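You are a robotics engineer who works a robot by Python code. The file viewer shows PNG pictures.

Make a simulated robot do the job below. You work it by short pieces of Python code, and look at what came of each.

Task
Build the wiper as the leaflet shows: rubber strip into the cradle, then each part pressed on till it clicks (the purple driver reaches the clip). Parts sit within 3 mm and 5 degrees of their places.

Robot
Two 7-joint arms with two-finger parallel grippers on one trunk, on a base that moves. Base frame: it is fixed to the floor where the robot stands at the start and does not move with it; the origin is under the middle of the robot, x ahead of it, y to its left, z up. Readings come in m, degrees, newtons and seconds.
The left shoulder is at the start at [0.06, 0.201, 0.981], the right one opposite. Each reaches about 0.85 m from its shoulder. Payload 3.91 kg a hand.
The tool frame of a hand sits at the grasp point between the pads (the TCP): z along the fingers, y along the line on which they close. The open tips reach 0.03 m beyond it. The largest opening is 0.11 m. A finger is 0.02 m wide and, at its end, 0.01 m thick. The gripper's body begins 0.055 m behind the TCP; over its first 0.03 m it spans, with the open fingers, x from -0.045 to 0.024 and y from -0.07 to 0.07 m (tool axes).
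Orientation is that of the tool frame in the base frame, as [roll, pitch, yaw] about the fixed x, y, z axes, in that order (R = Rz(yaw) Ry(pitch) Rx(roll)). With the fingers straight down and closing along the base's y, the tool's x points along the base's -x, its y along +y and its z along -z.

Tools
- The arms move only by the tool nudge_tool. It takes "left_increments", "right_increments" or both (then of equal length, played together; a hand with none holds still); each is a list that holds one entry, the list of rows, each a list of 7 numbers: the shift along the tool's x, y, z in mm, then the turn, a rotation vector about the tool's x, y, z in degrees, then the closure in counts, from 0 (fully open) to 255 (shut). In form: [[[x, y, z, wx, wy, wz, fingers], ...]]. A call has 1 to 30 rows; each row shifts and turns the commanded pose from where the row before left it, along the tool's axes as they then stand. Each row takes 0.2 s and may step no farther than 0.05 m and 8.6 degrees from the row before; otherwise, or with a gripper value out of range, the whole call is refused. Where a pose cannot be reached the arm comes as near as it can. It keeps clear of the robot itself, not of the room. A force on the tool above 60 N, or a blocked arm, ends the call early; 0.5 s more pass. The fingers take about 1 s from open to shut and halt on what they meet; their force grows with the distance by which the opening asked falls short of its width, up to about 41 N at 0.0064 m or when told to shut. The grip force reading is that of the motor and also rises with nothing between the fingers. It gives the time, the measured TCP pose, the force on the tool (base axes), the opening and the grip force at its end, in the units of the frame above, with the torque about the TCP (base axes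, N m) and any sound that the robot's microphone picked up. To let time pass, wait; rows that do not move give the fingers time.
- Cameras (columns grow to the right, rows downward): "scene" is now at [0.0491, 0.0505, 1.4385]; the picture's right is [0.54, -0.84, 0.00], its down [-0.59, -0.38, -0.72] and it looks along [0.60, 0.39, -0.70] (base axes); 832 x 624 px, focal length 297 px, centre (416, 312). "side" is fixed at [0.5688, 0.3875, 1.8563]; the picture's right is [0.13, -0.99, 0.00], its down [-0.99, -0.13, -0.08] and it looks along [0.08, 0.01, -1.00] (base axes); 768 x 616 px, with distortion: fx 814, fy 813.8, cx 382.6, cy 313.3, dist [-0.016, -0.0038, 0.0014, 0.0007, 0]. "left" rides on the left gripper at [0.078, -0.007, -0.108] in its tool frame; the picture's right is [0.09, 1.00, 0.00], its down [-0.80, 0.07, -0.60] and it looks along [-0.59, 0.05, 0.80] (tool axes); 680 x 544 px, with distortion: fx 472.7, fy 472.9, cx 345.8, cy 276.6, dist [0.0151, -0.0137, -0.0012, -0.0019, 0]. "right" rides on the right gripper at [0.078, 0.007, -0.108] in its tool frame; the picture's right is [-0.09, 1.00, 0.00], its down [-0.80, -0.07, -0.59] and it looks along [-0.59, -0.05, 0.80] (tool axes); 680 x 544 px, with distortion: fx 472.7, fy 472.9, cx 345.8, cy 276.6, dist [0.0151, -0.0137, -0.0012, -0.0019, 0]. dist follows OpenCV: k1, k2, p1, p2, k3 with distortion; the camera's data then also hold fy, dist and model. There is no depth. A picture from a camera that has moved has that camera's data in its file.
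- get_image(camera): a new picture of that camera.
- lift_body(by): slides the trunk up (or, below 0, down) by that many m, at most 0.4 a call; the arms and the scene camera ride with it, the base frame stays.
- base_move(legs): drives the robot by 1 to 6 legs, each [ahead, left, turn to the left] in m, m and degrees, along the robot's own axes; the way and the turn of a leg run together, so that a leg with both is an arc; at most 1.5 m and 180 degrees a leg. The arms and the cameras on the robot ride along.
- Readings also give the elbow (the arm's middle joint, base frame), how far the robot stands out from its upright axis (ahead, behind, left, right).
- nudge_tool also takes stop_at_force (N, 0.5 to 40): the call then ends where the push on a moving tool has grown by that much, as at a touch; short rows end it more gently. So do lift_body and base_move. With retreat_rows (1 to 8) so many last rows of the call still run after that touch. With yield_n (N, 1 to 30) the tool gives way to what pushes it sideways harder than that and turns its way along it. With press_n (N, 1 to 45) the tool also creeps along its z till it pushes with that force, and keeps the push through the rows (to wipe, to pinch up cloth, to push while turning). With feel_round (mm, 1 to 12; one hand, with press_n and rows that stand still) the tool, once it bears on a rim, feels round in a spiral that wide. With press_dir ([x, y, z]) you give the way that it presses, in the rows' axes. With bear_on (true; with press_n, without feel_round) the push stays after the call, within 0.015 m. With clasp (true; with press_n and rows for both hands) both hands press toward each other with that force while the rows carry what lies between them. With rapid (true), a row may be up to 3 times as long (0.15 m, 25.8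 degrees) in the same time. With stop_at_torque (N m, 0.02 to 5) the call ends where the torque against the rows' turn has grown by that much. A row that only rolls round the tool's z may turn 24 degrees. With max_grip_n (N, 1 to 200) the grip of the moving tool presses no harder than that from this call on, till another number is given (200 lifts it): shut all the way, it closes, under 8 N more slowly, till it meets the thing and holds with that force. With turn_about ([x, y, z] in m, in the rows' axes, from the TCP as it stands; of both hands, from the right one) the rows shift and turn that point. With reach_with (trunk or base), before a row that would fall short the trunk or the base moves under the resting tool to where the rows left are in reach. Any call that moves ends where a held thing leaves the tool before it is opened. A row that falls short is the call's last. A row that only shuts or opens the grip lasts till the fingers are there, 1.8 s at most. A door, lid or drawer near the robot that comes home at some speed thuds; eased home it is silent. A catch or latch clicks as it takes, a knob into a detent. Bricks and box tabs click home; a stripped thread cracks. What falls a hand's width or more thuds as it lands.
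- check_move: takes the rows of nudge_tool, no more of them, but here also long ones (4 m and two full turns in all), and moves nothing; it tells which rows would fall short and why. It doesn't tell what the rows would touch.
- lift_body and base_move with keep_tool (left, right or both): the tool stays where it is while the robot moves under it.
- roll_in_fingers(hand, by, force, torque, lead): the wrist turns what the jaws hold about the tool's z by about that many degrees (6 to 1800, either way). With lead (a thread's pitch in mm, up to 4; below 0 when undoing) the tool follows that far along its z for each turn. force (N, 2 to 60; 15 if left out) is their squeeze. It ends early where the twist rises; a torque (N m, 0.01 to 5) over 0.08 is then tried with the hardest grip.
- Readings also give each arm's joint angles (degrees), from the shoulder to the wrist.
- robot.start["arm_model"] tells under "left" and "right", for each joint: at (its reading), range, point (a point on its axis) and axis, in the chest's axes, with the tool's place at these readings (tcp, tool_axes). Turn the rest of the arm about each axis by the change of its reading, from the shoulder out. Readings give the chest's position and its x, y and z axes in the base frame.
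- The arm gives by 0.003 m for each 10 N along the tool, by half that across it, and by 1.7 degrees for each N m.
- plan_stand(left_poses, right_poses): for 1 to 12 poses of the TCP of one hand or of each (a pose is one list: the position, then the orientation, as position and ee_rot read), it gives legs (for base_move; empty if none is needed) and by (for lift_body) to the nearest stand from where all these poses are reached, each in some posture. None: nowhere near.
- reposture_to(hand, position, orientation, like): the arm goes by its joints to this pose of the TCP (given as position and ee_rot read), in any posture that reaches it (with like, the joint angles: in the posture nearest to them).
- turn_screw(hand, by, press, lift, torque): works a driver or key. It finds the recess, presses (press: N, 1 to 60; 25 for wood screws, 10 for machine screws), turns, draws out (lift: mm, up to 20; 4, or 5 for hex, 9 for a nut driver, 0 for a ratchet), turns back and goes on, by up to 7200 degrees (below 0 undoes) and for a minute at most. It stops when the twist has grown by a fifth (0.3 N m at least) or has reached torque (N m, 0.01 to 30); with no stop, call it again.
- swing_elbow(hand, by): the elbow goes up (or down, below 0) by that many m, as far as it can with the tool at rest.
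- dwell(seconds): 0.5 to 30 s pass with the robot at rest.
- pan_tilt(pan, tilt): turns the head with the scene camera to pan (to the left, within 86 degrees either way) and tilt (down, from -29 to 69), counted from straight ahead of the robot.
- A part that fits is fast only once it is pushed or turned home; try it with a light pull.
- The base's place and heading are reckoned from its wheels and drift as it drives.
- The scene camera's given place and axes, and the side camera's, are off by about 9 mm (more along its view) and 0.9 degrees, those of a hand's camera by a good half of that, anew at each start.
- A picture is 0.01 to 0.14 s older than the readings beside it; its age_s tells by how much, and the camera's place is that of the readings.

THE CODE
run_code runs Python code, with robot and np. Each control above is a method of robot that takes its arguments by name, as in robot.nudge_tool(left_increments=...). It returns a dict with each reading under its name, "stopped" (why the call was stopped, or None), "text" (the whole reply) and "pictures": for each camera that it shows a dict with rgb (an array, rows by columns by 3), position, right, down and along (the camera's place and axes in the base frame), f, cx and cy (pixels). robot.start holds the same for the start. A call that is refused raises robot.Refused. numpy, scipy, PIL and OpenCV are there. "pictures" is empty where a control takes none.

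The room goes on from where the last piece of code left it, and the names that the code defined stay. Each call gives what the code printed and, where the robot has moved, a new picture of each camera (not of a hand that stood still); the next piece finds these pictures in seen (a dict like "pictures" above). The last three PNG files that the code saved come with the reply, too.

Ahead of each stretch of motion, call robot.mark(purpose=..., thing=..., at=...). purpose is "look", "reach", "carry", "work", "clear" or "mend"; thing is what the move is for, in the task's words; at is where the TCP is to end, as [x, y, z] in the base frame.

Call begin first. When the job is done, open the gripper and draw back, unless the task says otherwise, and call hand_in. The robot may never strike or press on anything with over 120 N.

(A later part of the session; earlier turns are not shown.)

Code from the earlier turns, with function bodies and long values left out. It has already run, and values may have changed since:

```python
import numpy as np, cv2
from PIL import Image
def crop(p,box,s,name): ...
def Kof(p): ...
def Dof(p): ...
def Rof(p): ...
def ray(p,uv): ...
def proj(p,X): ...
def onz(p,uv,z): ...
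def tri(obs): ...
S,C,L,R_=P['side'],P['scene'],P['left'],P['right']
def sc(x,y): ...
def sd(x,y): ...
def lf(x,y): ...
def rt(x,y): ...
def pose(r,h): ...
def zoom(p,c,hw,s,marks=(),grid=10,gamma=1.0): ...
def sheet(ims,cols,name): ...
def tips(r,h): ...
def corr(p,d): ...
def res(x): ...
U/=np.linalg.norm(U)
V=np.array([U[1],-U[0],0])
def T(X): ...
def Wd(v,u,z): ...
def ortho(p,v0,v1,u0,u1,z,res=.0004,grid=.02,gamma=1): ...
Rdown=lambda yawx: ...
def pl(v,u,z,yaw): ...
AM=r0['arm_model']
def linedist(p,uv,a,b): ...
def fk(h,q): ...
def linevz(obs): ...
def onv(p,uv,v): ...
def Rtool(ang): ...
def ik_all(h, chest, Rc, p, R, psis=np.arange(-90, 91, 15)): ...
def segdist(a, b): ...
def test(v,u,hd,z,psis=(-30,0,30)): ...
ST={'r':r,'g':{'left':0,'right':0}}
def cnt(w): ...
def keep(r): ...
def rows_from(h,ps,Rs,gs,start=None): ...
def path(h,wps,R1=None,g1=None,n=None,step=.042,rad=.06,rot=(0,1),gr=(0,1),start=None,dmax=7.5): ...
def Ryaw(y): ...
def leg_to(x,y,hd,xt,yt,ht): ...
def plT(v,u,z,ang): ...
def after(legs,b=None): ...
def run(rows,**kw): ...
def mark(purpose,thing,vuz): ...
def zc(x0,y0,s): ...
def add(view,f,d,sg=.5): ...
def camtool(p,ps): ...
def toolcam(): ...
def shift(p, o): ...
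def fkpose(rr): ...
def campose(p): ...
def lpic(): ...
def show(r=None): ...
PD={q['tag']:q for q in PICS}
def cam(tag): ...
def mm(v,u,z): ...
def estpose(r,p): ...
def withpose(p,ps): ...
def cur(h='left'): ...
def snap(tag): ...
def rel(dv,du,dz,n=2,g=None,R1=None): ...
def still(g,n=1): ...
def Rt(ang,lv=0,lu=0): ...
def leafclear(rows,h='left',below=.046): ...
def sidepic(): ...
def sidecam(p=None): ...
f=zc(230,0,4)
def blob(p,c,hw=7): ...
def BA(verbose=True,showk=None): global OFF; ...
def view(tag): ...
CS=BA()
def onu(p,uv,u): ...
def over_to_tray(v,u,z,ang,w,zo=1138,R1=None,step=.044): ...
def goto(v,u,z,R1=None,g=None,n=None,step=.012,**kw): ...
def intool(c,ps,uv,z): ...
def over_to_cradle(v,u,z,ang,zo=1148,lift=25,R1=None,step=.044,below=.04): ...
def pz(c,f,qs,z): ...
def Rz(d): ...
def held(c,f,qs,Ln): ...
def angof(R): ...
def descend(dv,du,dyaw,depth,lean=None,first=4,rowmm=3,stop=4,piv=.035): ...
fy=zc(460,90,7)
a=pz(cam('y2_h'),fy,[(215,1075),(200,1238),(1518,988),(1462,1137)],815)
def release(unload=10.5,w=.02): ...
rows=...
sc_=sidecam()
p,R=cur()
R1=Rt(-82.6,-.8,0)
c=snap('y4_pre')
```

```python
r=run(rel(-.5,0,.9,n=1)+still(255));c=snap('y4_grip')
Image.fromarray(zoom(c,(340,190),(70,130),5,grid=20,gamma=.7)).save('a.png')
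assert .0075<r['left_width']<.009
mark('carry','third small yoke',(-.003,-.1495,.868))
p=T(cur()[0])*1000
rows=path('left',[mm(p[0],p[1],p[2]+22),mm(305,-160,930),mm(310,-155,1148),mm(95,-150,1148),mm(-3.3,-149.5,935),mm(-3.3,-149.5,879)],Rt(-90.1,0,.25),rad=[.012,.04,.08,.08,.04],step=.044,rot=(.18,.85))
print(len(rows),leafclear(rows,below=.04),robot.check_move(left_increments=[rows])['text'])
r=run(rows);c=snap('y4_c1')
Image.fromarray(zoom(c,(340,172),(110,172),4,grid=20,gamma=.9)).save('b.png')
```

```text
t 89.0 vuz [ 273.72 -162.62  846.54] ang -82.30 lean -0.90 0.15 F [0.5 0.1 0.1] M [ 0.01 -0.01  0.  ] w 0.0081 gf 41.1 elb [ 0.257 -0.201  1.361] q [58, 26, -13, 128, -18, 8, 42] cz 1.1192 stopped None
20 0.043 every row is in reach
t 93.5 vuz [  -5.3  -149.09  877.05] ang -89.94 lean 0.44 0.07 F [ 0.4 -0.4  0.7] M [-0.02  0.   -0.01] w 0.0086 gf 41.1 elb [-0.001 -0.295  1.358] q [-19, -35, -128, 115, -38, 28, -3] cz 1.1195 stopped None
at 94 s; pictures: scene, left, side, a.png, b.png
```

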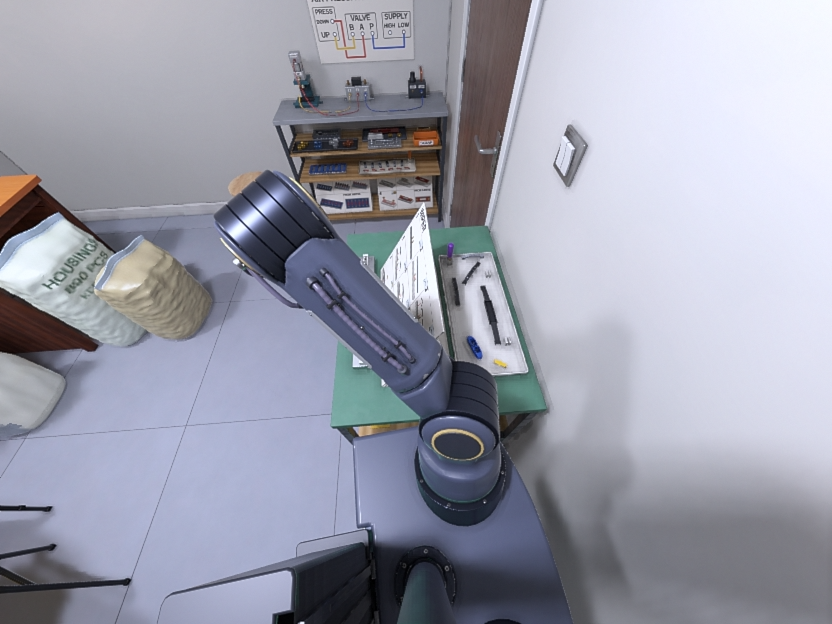

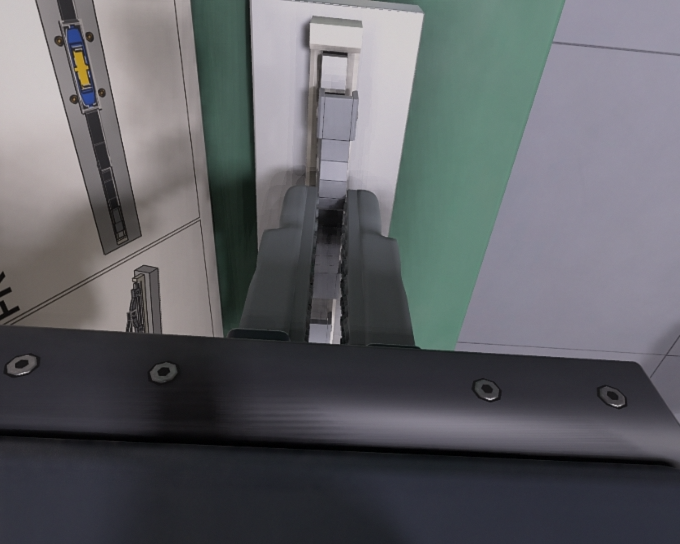

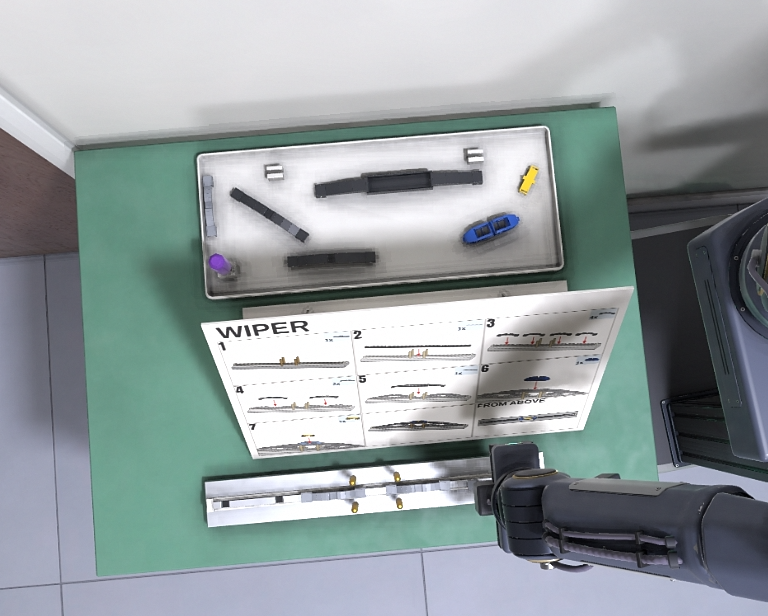

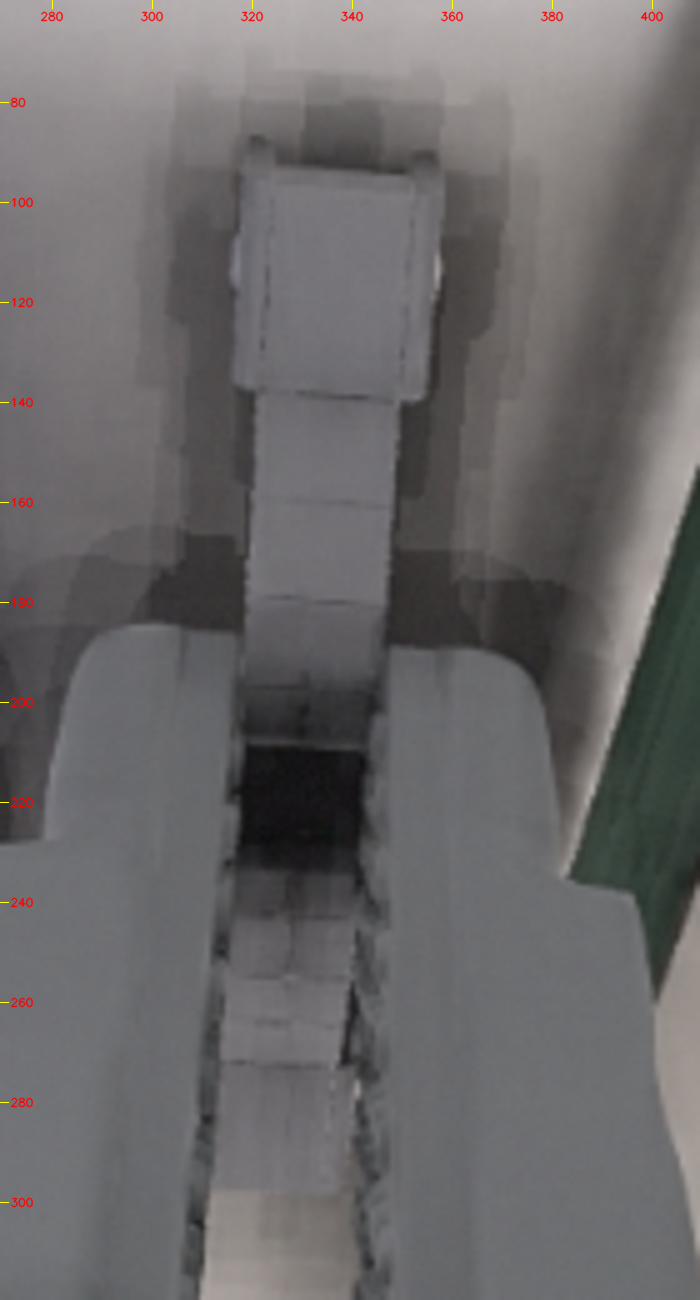

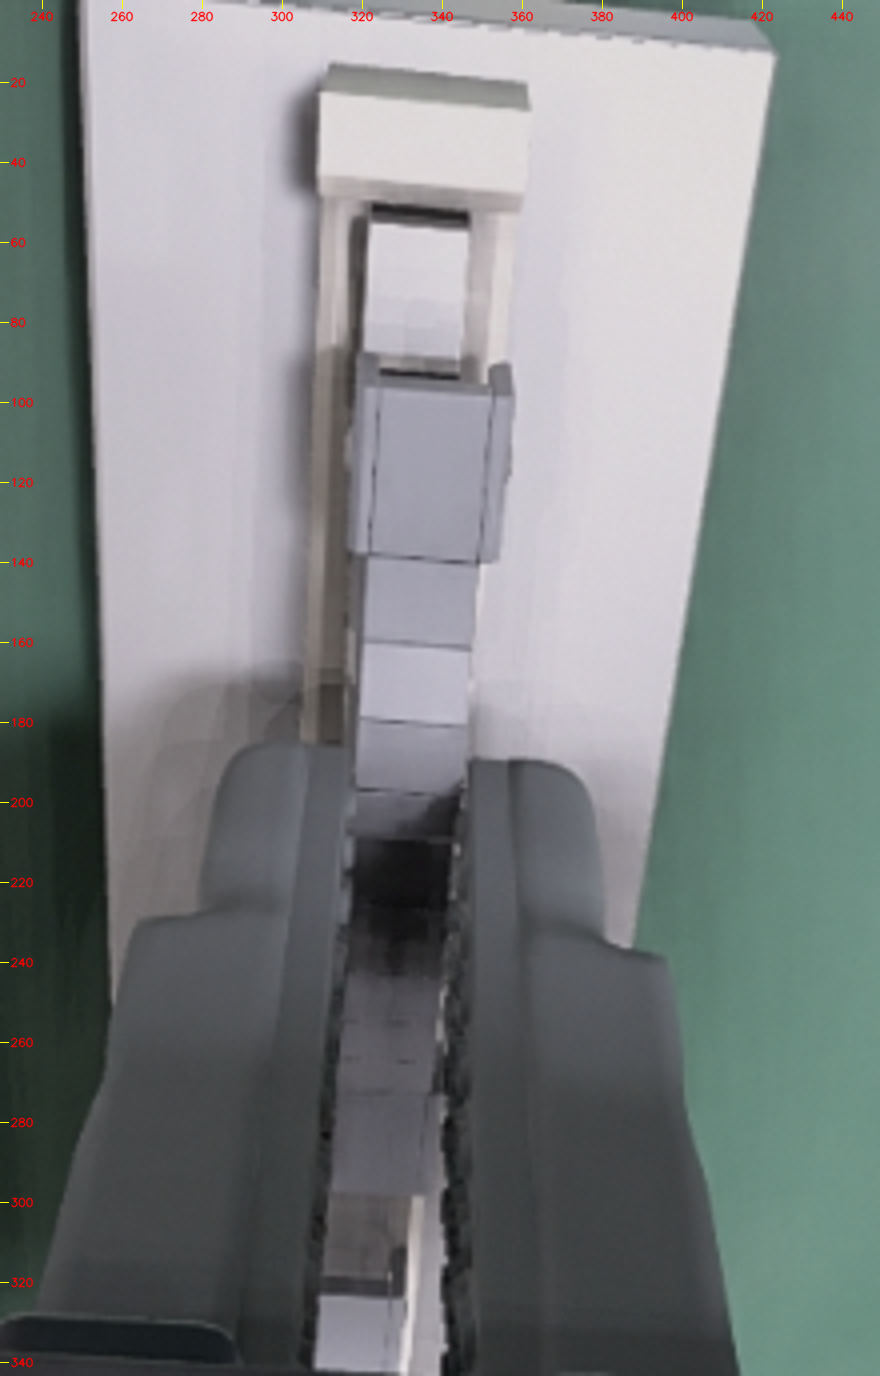

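```python
held(c,f,[(357,381),(515,395),(327,1192),(441,1197)],77.8)
print('strip',pz(c,f,[(370,219),(469,226),(365,350),(463,360)],833.7),'yoke2',pz(c,f,[(318,1294),(405,1298)],838))
print('stop top',pz(c,f,[(318,90),(531,110),(317,175),(526,195)],832),'plate corner',pz(c,f,[(776,53)],818))
```

```text
held z 846.0 (tool 31.1) centre [  -5.4  -149.15  845.99] near [  -4.89 -188.05  845.99] far [  -5.91 -110.25  845.99] widths 11.8 11.3
strip [[   0.9941 -196.4828  833.7   ]
 [  -6.5866 -196.6812  833.7   ]
 [   0.8438 -186.8723  833.7   ]
 [  -6.9859 -186.821   833.7   ]] yoke2 [[  0.2264 -88.9359 838.    ]
 [ -9.261  -89.1908 838.    ]]
stop top [[   5.3943 -204.5845  832.    ]
 [ -10.536  -204.7117  832.    ]
 [   5.2405 -198.8313  832.    ]
 [ -10.7847 -198.899   832.    ]] plate corner [[ -30.3076 -208.2866  818.    ]]
at 94 s; pictures: none, as the robot has not moved
```

```python
def adjust(dv,du,dz,dyaw=0,lean=None,piv=.035,n=2):
    p,R=cur();R1=Rz(dyaw)@R if lean is None else Rt(angof(R)+dyaw,*lean)
    d=(R1-R)@[0,0,piv];d[2]=0
    return run(path('left',[p+(dv*V+du*U+[0,0,dz])/1000-d],R1,n=n))
mark('work','third small yoke',(-.003,-.149,.869))
r=adjust(1.9,0,-.7,-.3);c=snap('y4_c2')
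Image.fromarray(zoom(c,(340,172),(110,172),4,grid=20,gamma=.9)).save('b.png')
```

```text
t 94.9 vuz [  -2.28 -148.98  875.71] ang -90.54 lean 0.43 0.04 F [-0.1  0.7  0.1] M [0.02 0.01 0.01] w 0.0086 gf 41.0 elb [ 0.001 -0.294  1.356] q [-19, -35, -128, 115, -39, 28, -3] cz 1.1195 stopped None
at 95 s; pictures: scene, left, side, b.png
```

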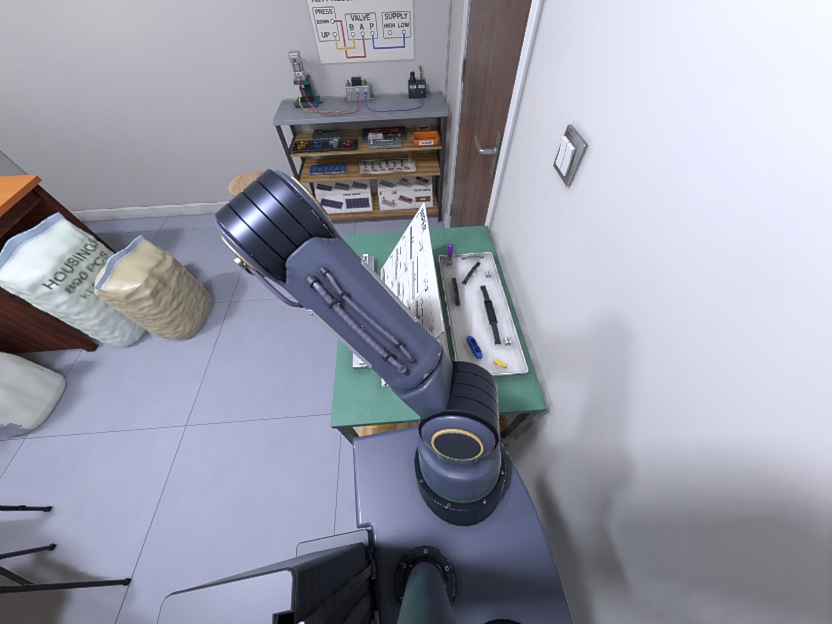

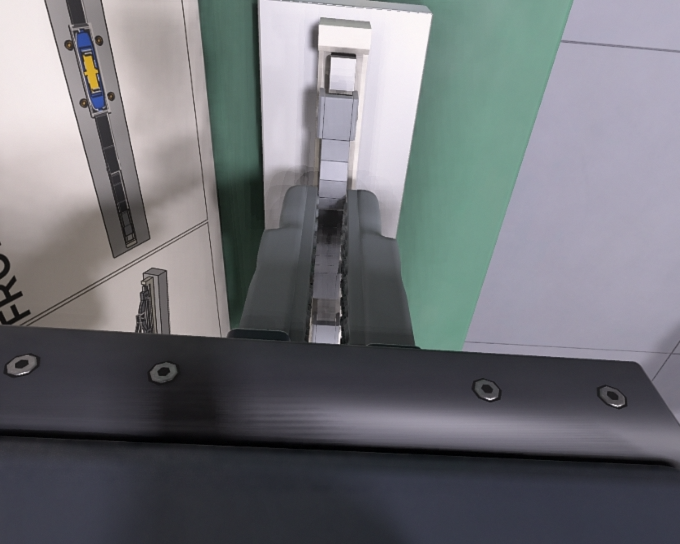

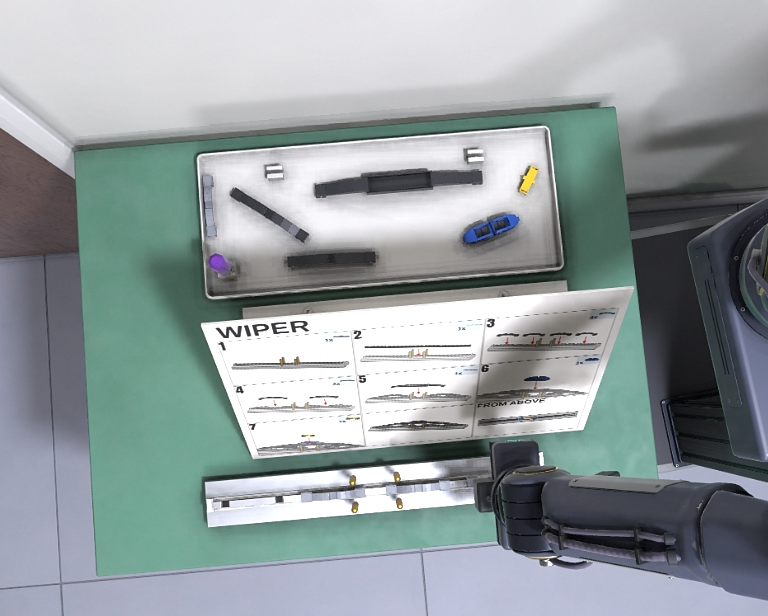

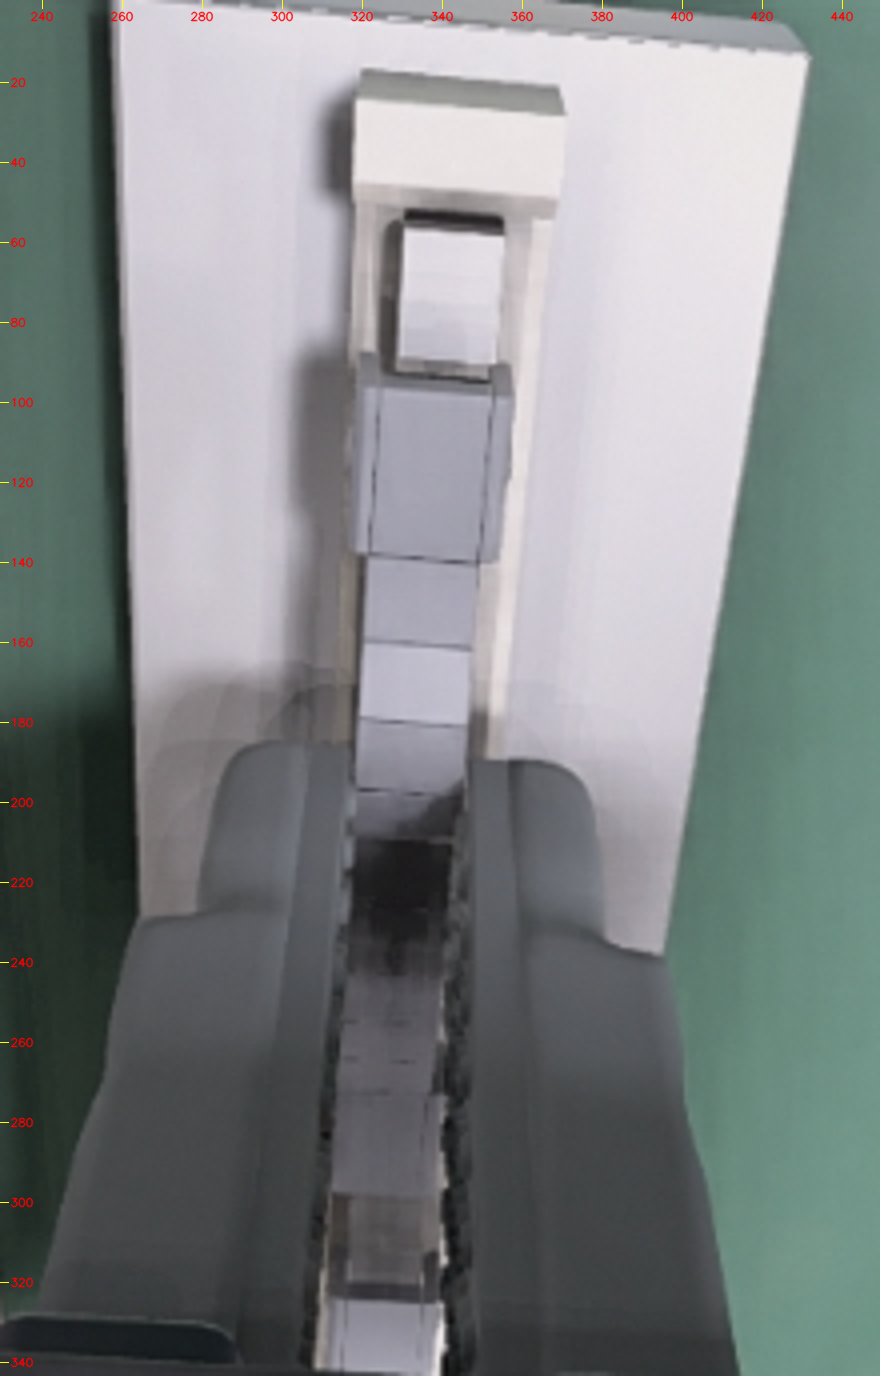

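```python
r=descend(-.5,0,0,9,first=1,rowmm=2);c=snap('y4_c3')
Image.fromarray(zoom(c,(340,172),(110,172),4,grid=20,gamma=.9)).save('b.png')
```

```text
t 96.5 vuz [  -2.35 -148.89  875.07] ang -90.48 lean 0.38 0.07 F [ 0.6 -0.  -0.5] M [ 0.02  0.01 -0.02] w 0.0086 gf 41.1 elb [ 0.001 -0.294  1.356] q [-20, -35, -128, 115, -39, 28, -2] cz 1.1195 stopped stopped in row 5 (left hand): the force on the tool changed by as much as was asked; the commanded pose now lies on the row's line, as far along as the tool got
   >> stopped in row 5 (left hand): the force on the tool changed by as much as was asked; the commanded pose now lies on the row's line, as far along as the tool got
at 96 s; pictures: scene, side, b.png
```

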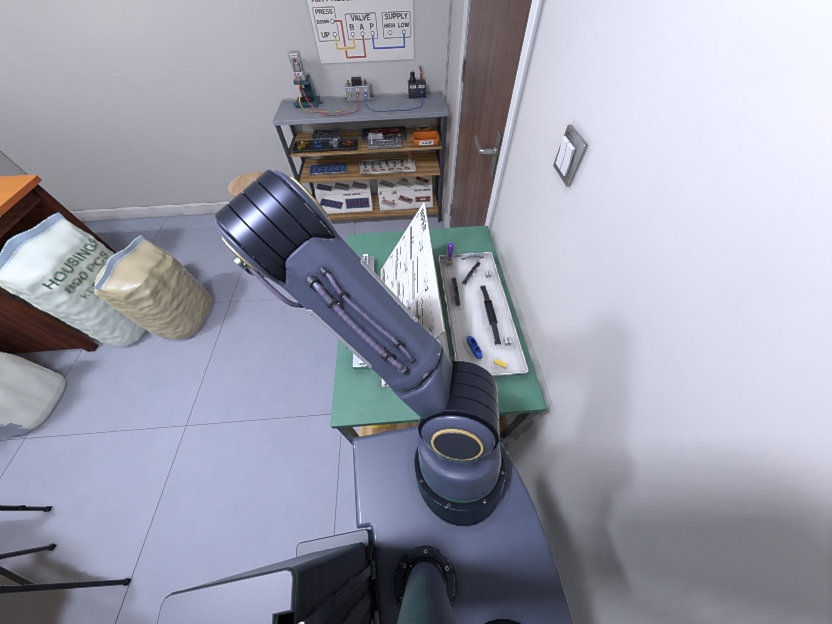

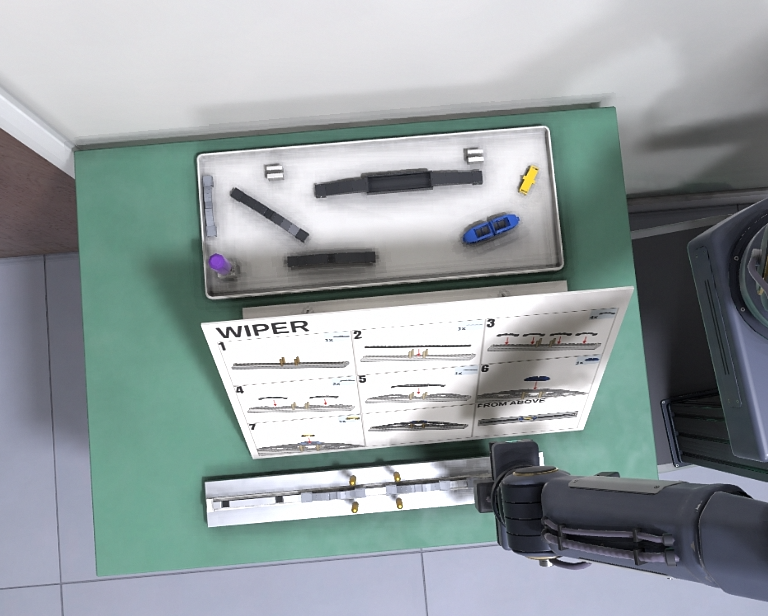

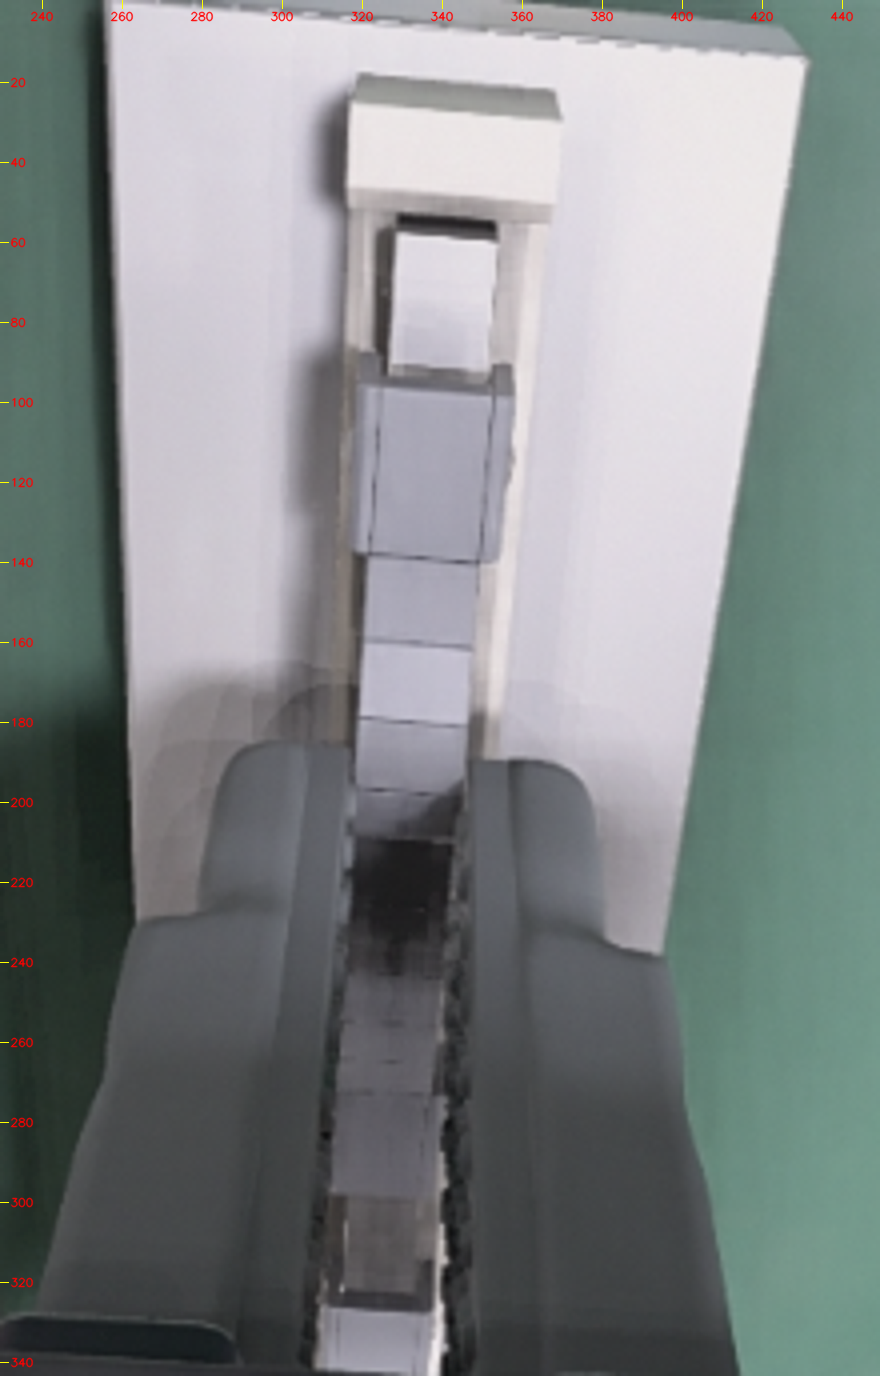

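```python
r=run(rel(-.3,0,0,n=1)+still(255,6),press_n=7);c=snap('y4_c4')
z_=T(cur()[0])[2]*1000
if z_<873.3 and 'snap' not in r['text']:
    r=run(still(255,6),press_n=20);c=snap('y4_c5')
Image.fromarray(zoom(c,(340,172),(110,172),4,grid=20,gamma=.9)).save('b.png')
```

```text
t 98.0 vuz [  -3.1 -149.1  869. ] ang -90.39 lean 0.20 0.01 F [-2.4  0.   4.2] M [-0.04  0.09  0.  ] w 0.0086 gf 40.8 elb [-0.    -0.291  1.354] q [-21, -36, -130, 115, -40, 27, -1] cz 1.1195 stopped None
   >> heard: snap
at 98 s; pictures: scene, left, side, b.png
```

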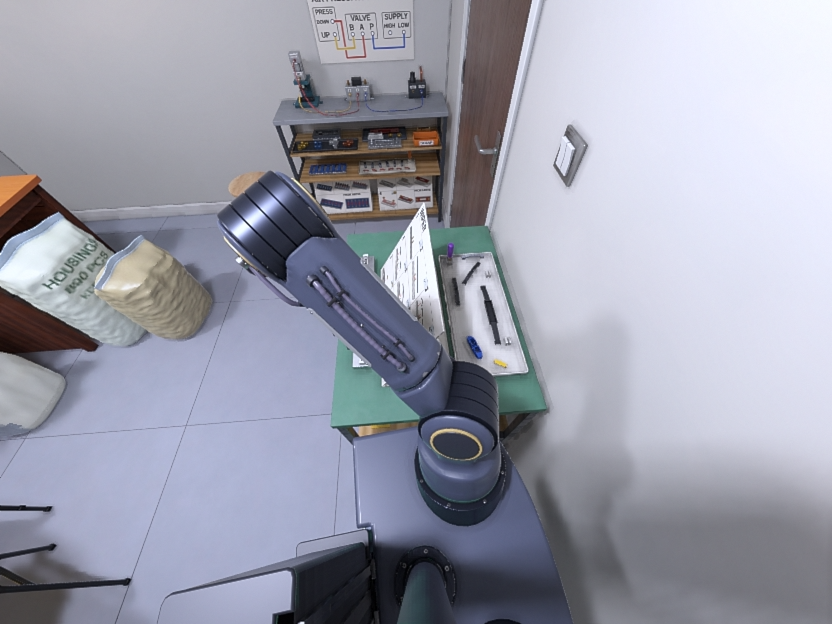

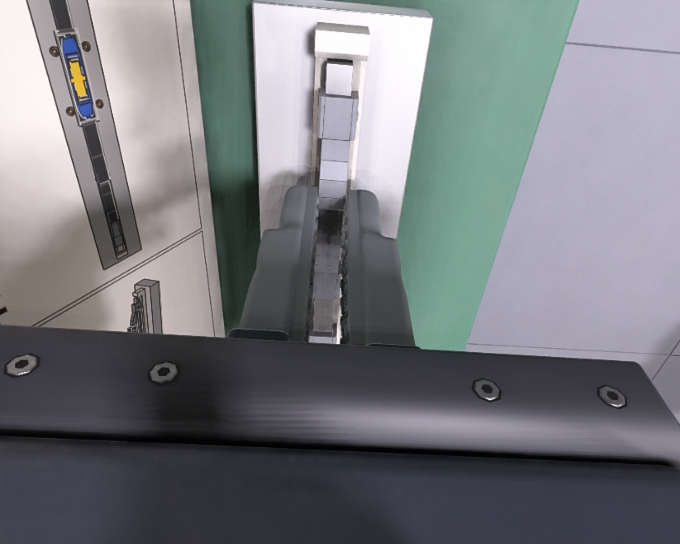

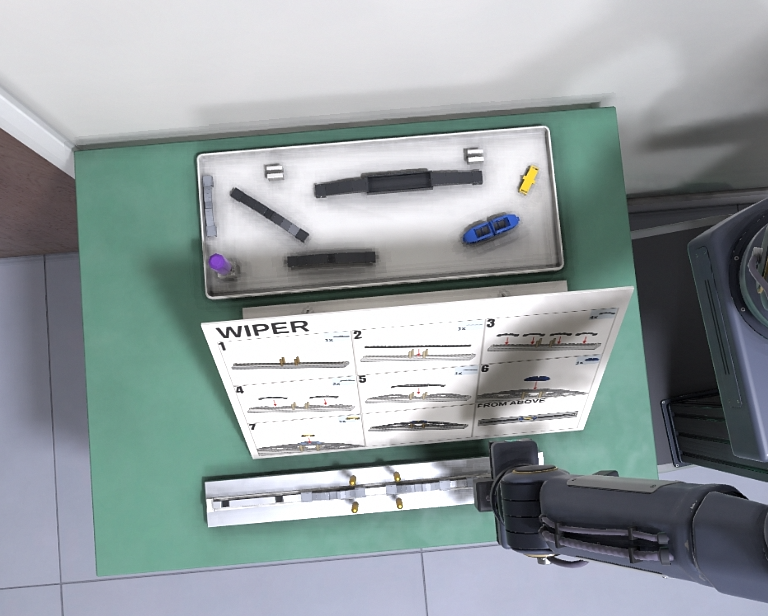

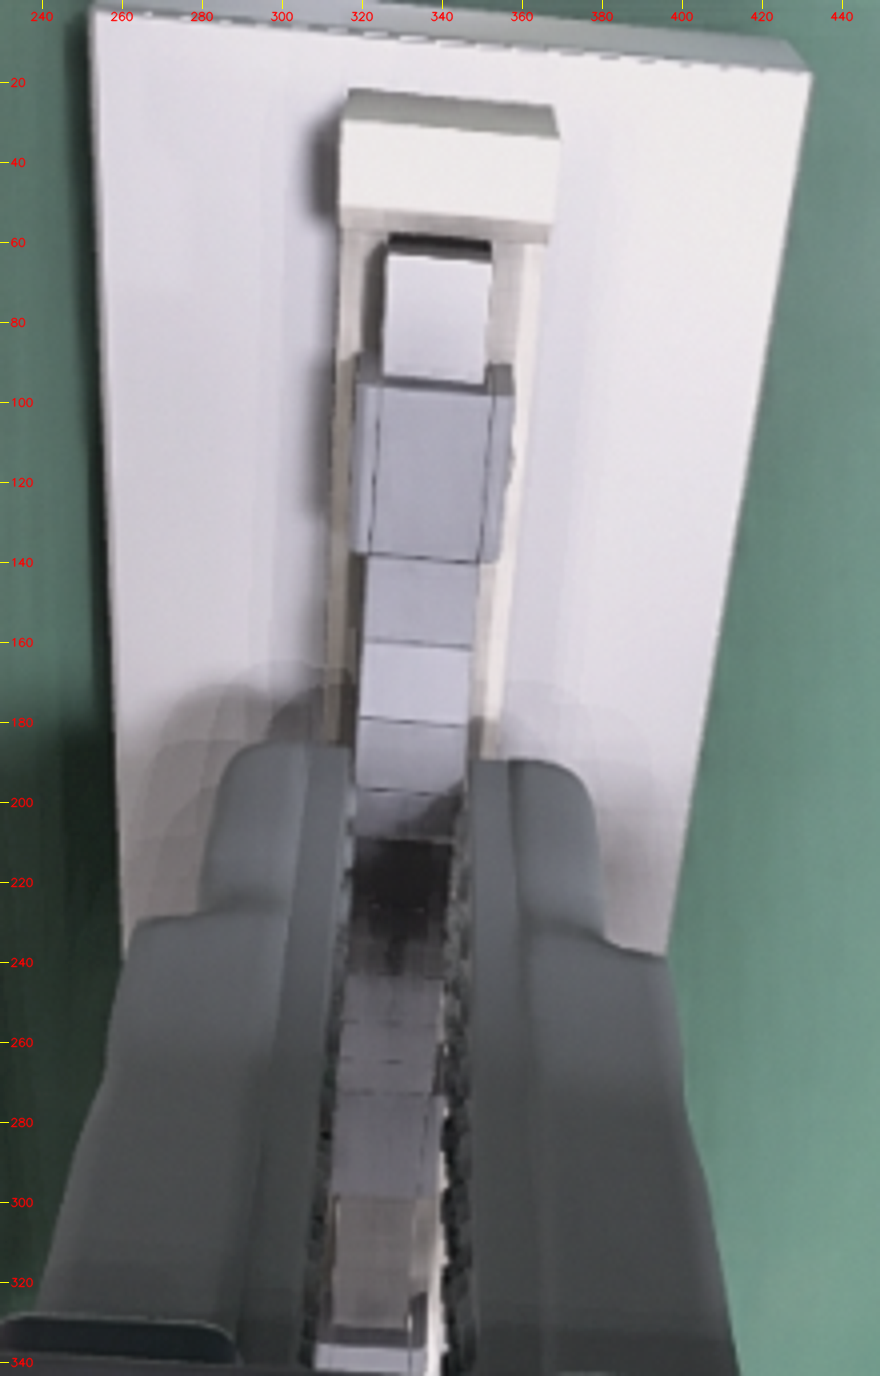

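```python
r=run(still(255,4),press_n=16);c=snap('y4_c5')
mark('clear','third small yoke',(-.003,-.149,.915))
r=release(unload=.42*r['left_ft_force'][2]);c=snap('y4_c6')
p=T(cur()[0])*1000
for ang in(0,-180):
  for lu in (0,4):
    rows=path('left',[mm(p[0],p[1],915),mm(95,-150,1138),mm(330,-60,1138),mm(372,187-lu*.5,960),mm(372,187-lu*.5,846)],Rt(ang+(1e-3 if ang else 0),0,lu),cnt(.02),rad=.08,step=.048,rot=(.12,.8))
    print(ang,lu,len(rows),robot.check_move(left_increments=[rows])['text'])
def Dof_(v,u,z,R): 
    S_=np.array(ST['r']['chest axes']).T@np.array(AM['left']['point'][1])+ST['r']['chest position'];return np.linalg.norm(mm(v,u,z)-R[:,2]*.205-S_),T(S_)
print(Dof_(372,187.3,846,Rt(0)),Dof_(372,185,846,Rt(0,0,4)))
```

```text
t 99.0 vuz [  -3.02 -149.1   868.9 ] ang -90.39 lean 0.11 0.01 F [-1.4 -2.1 16. ] M [-0.06  0.06  0.04] w 0.0086 gf 40.5 elb [-0.001 -0.291  1.354] q [-21, -36, -130, 115, -40, 27, -1] cz 1.119 stopped None
t 100.3 vuz [  -2.03 -147.27  870.2 ] ang -90.43 lean 0.18 -0.03 F [-1.   0.3 -0.4] M [-0.01 -0.03 -0.05] w 0.0201 gf 0.0 elb [-0.003 -0.292  1.354] q [-21, -36, -130, 115, -40, 27, -1] cz 1.1176 stopped None
0 0 22 every row is in reach
0 4 21 every row is in reach
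-180 0 22 every row is in reach
-180 4 21 every row is in reach
(np.float64(0.646508074102073), array([ 0.1969, -0.4314,  1.1181])) (np.float64(0.6307154049513121), array([ 0.1969, -0.4314,  1.1181]))
at 100 s; pictures: scene, left, side
```

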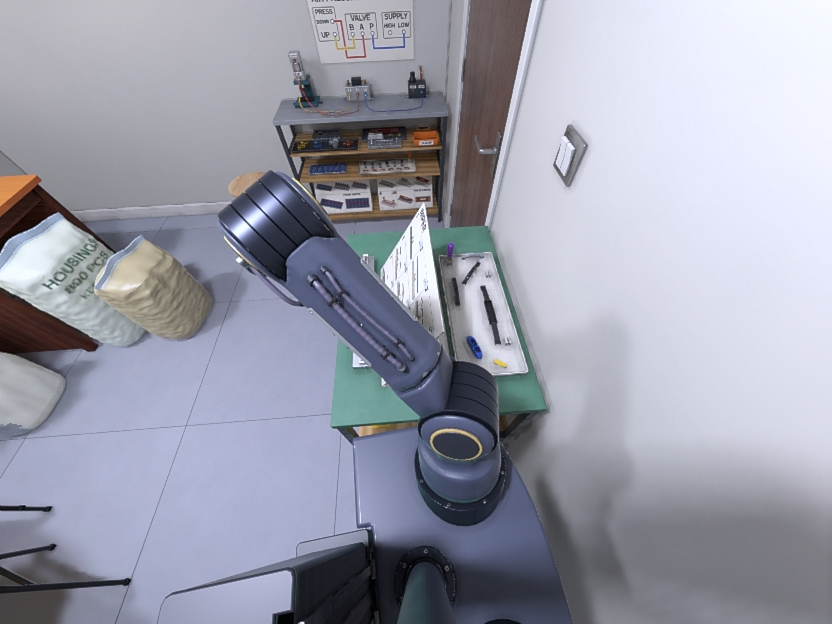

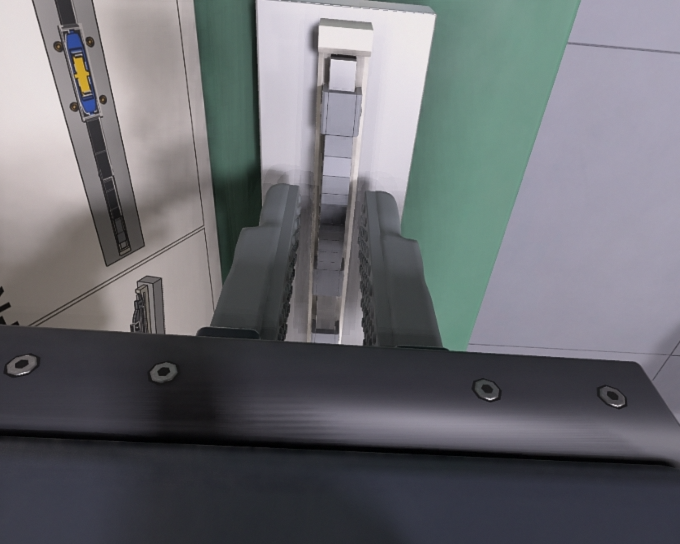

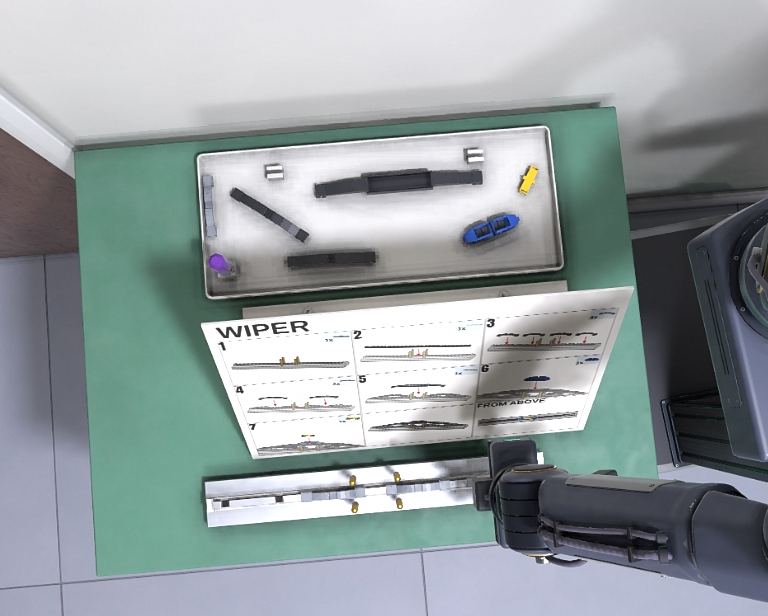

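```python
Image.fromarray(zoom(PD['stand']['p'],(303,272),(30,35),12,grid=10)).save('a.png')
Image.fromarray(zoom(S,(222,264),(22,22),18,grid=5,gamma=.7)).save('b.png')
X,e=tri([(cam('stand'),(302,293.5)),(CS['S'],(216,261.5))]);print('driver top',T(X)*1000,e)
print('cam outer',T(onz(CS['S'],(392,122),.995))*1000, T(onz(CS['S'],(392,122),.975))*1000)
Image.fromarray(zoom(seen['scene'],(455,255),(30,25),14,grid=5)).save('c.png')
```

```text
driver top [286.4684 170.1914 886.7633] [[0.2, -0.1], [-0.1, -0.2]]
cam outer [403.4581 -47.7668 995.    ] [410.0768 -48.6877 975.    ]
at 100 s; pictures: a.png, b.png, c.png
```

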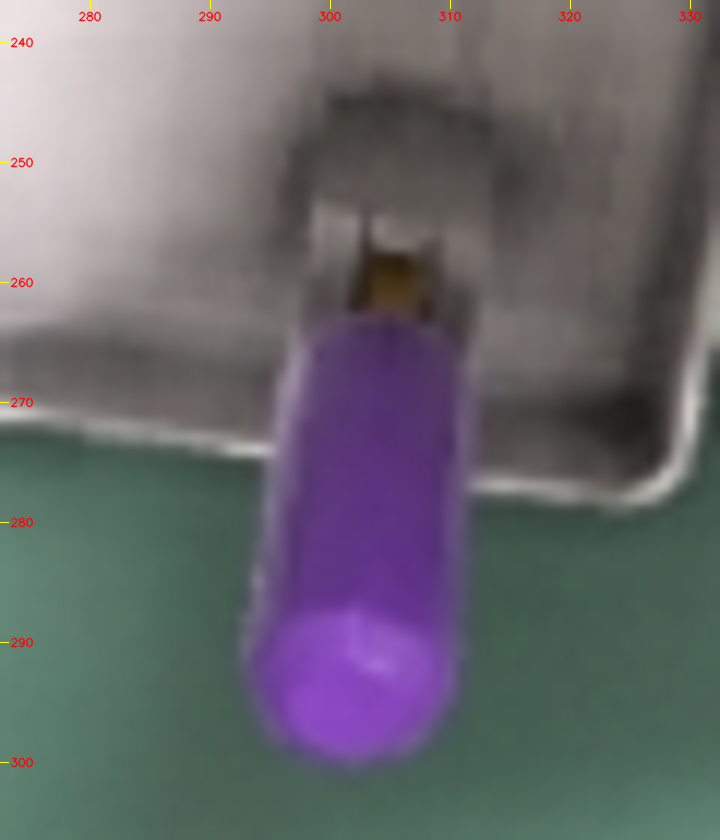

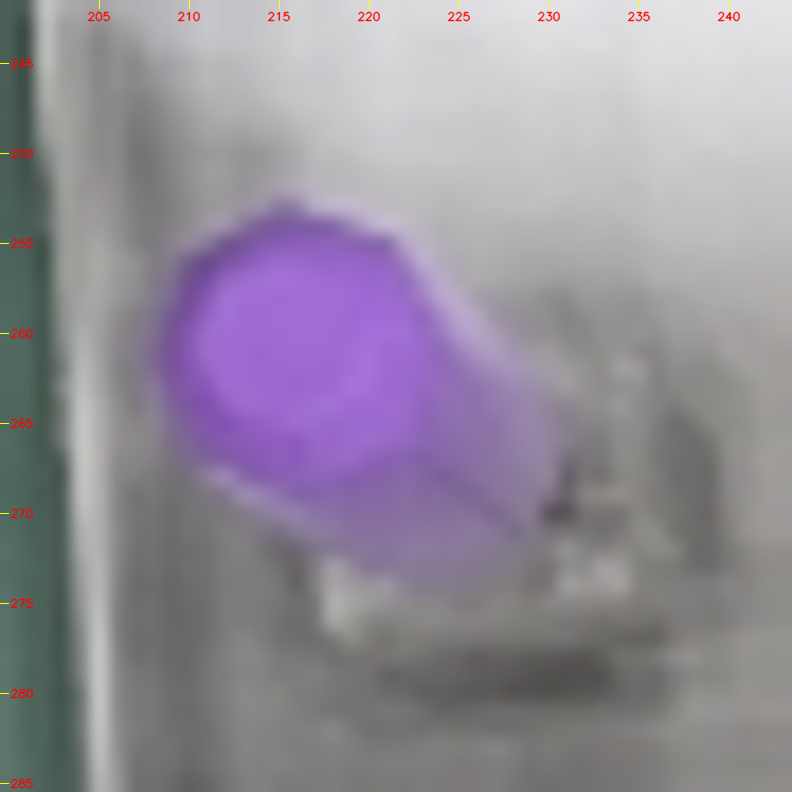

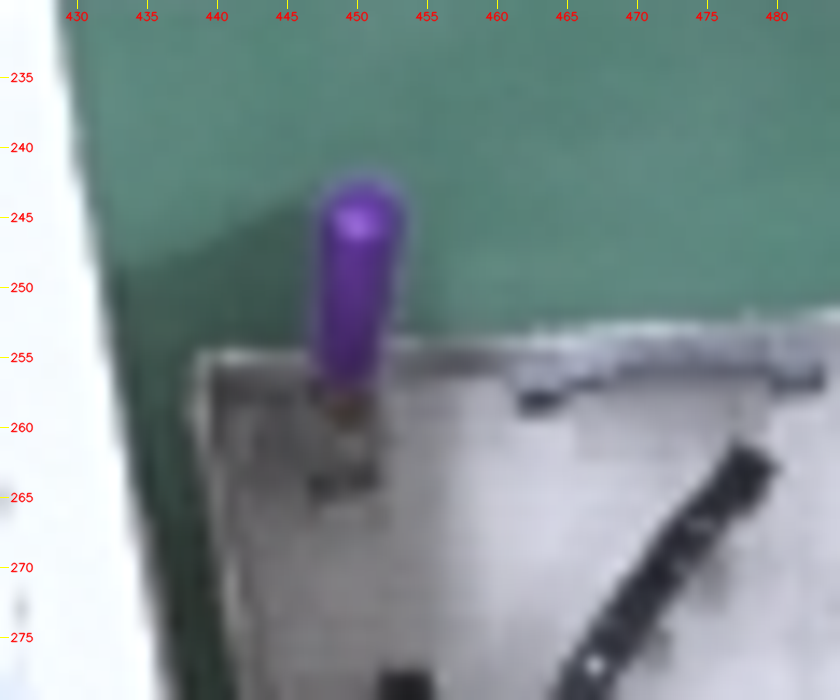

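```python
mark('reach','fourth small yoke',(.372,.187,.846))
rows=path('left',[mm(p[0],p[1],925),mm(95,-150,1145),mm(315,-150,1145),mm(368,130,1010)],Rt(-179.5,0,1),cnt(.018),rad=.08,step=.044,rot=(.45,.98))
print(len(rows),leafclear(rows,below=.03),robot.check_move(left_increments=[rows])['text'])
r=run(rows);c=snap('y1_in')
def armclear():
    r=ST['r'];S_=T(np.array(r['chest axes']).T@np.array(AM['left']['point'][1])+r['chest position']);E=T(r['left_elbow']);p,R=cur();Wr=T(p-R[:,2]*.205)
    e=(Wr-S_)/np.linalg.norm(Wr-S_);up=np.array([0,0,1.])-e*e[2];up/=np.linalg.norm(up);sd_=np.cross(up,e);d=E-S_
    print('upper %.3f fore %.3f psi %.0f D %.3f'%(segdist(S_,E),segdist(E,Wr),np.degrees(np.arctan2(d@sd_,d@up)),np.linalg.norm(Wr-S_)))
armclear()
```

```text
25 0.05 every row is in reach
t 106.5 vuz [ 367.95  128.2  1011.63] ang -179.35 lean -0.07 1.28 F [0.2 0.1 0.8] M [ 0.02 -0.   -0.01] w 0.0181 gf 0.0 elb [ 0.285 -0.162  1.309] q [58, 38, -14, 51, 1, 72, -73] cz 1.1183 stopped None
upper 0.140 fore 0.226 psi -2 D 0.588
at 107 s; pictures: scene, left, side
```

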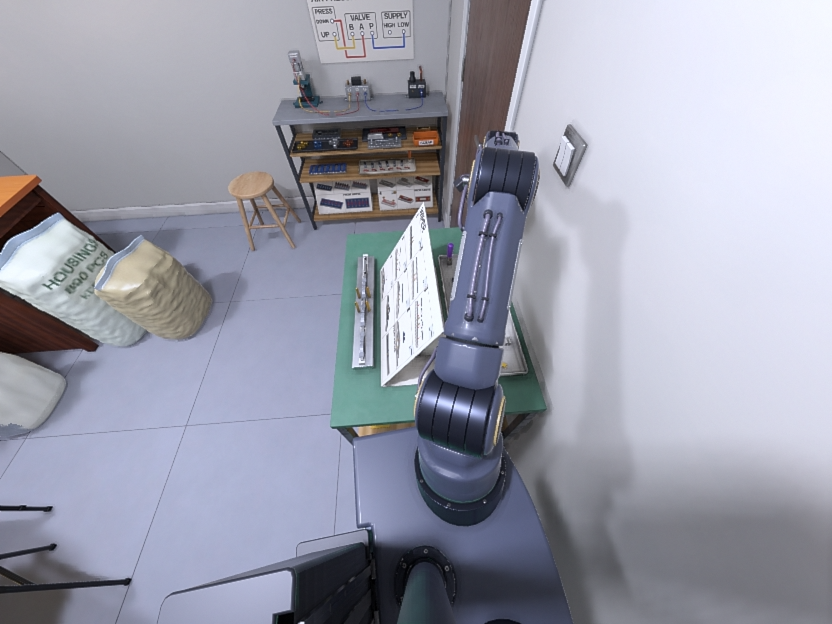

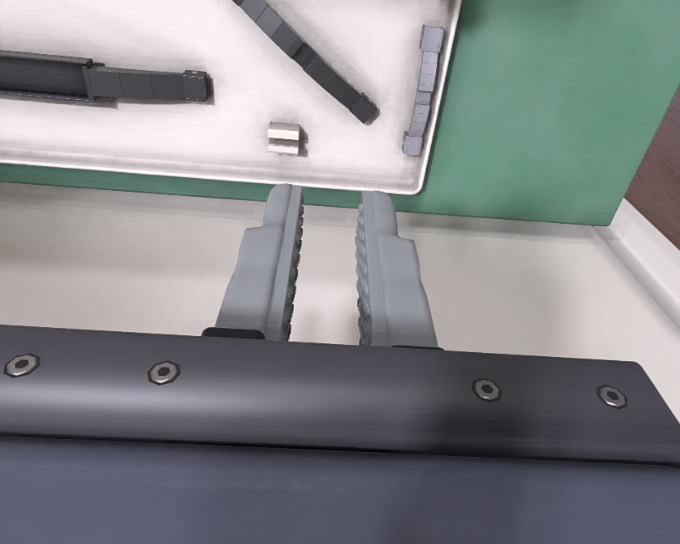

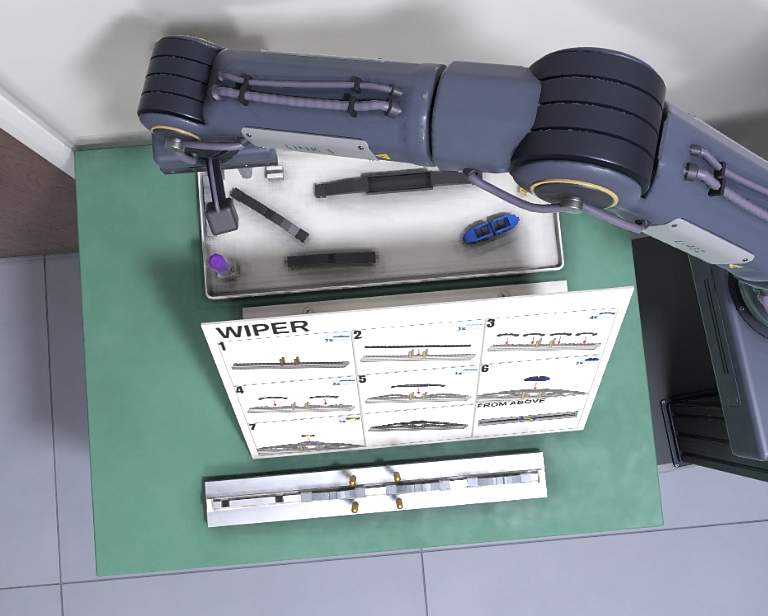

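```python
Image.fromarray(ortho(c,.31,.44,.03,.22,.815,res=.000125,grid=.005,gamma=.8)).save('a.png')
rows=path('left',[mm(372.5,183,930),mm(372.5,185.5,872)],Rt(-179.9,0,3),cnt(.018),rad=.05,step=.03)
print(len(rows),leafclear(rows,below=.03),robot.check_move(left_increments=[rows])['text'])
r=run(rows);c=snap('y1_h');armclear()
Image.fromarray(ortho(c,.32,.43,.14,.22,.815,res=.0001,grid=.005)).save('b.png')
```

```text
8 0.076 every row is in reach
t 108.5 vuz [371.81 185.49 873.39] ang 179.86 lean 0.01 2.78 F [0.3 0.3 0.1] M [ 0.01  0.04 -0.01] w 0.0181 gf 0.2 elb [ 0.293 -0.113  1.181] q [65, 62, -12, 28, 3, 69, -75] cz 1.1183 stopped None
upper 0.093 fore 0.144 psi -3 D 0.631
at 109 s; pictures: scene, left, side, a.png, b.png
```

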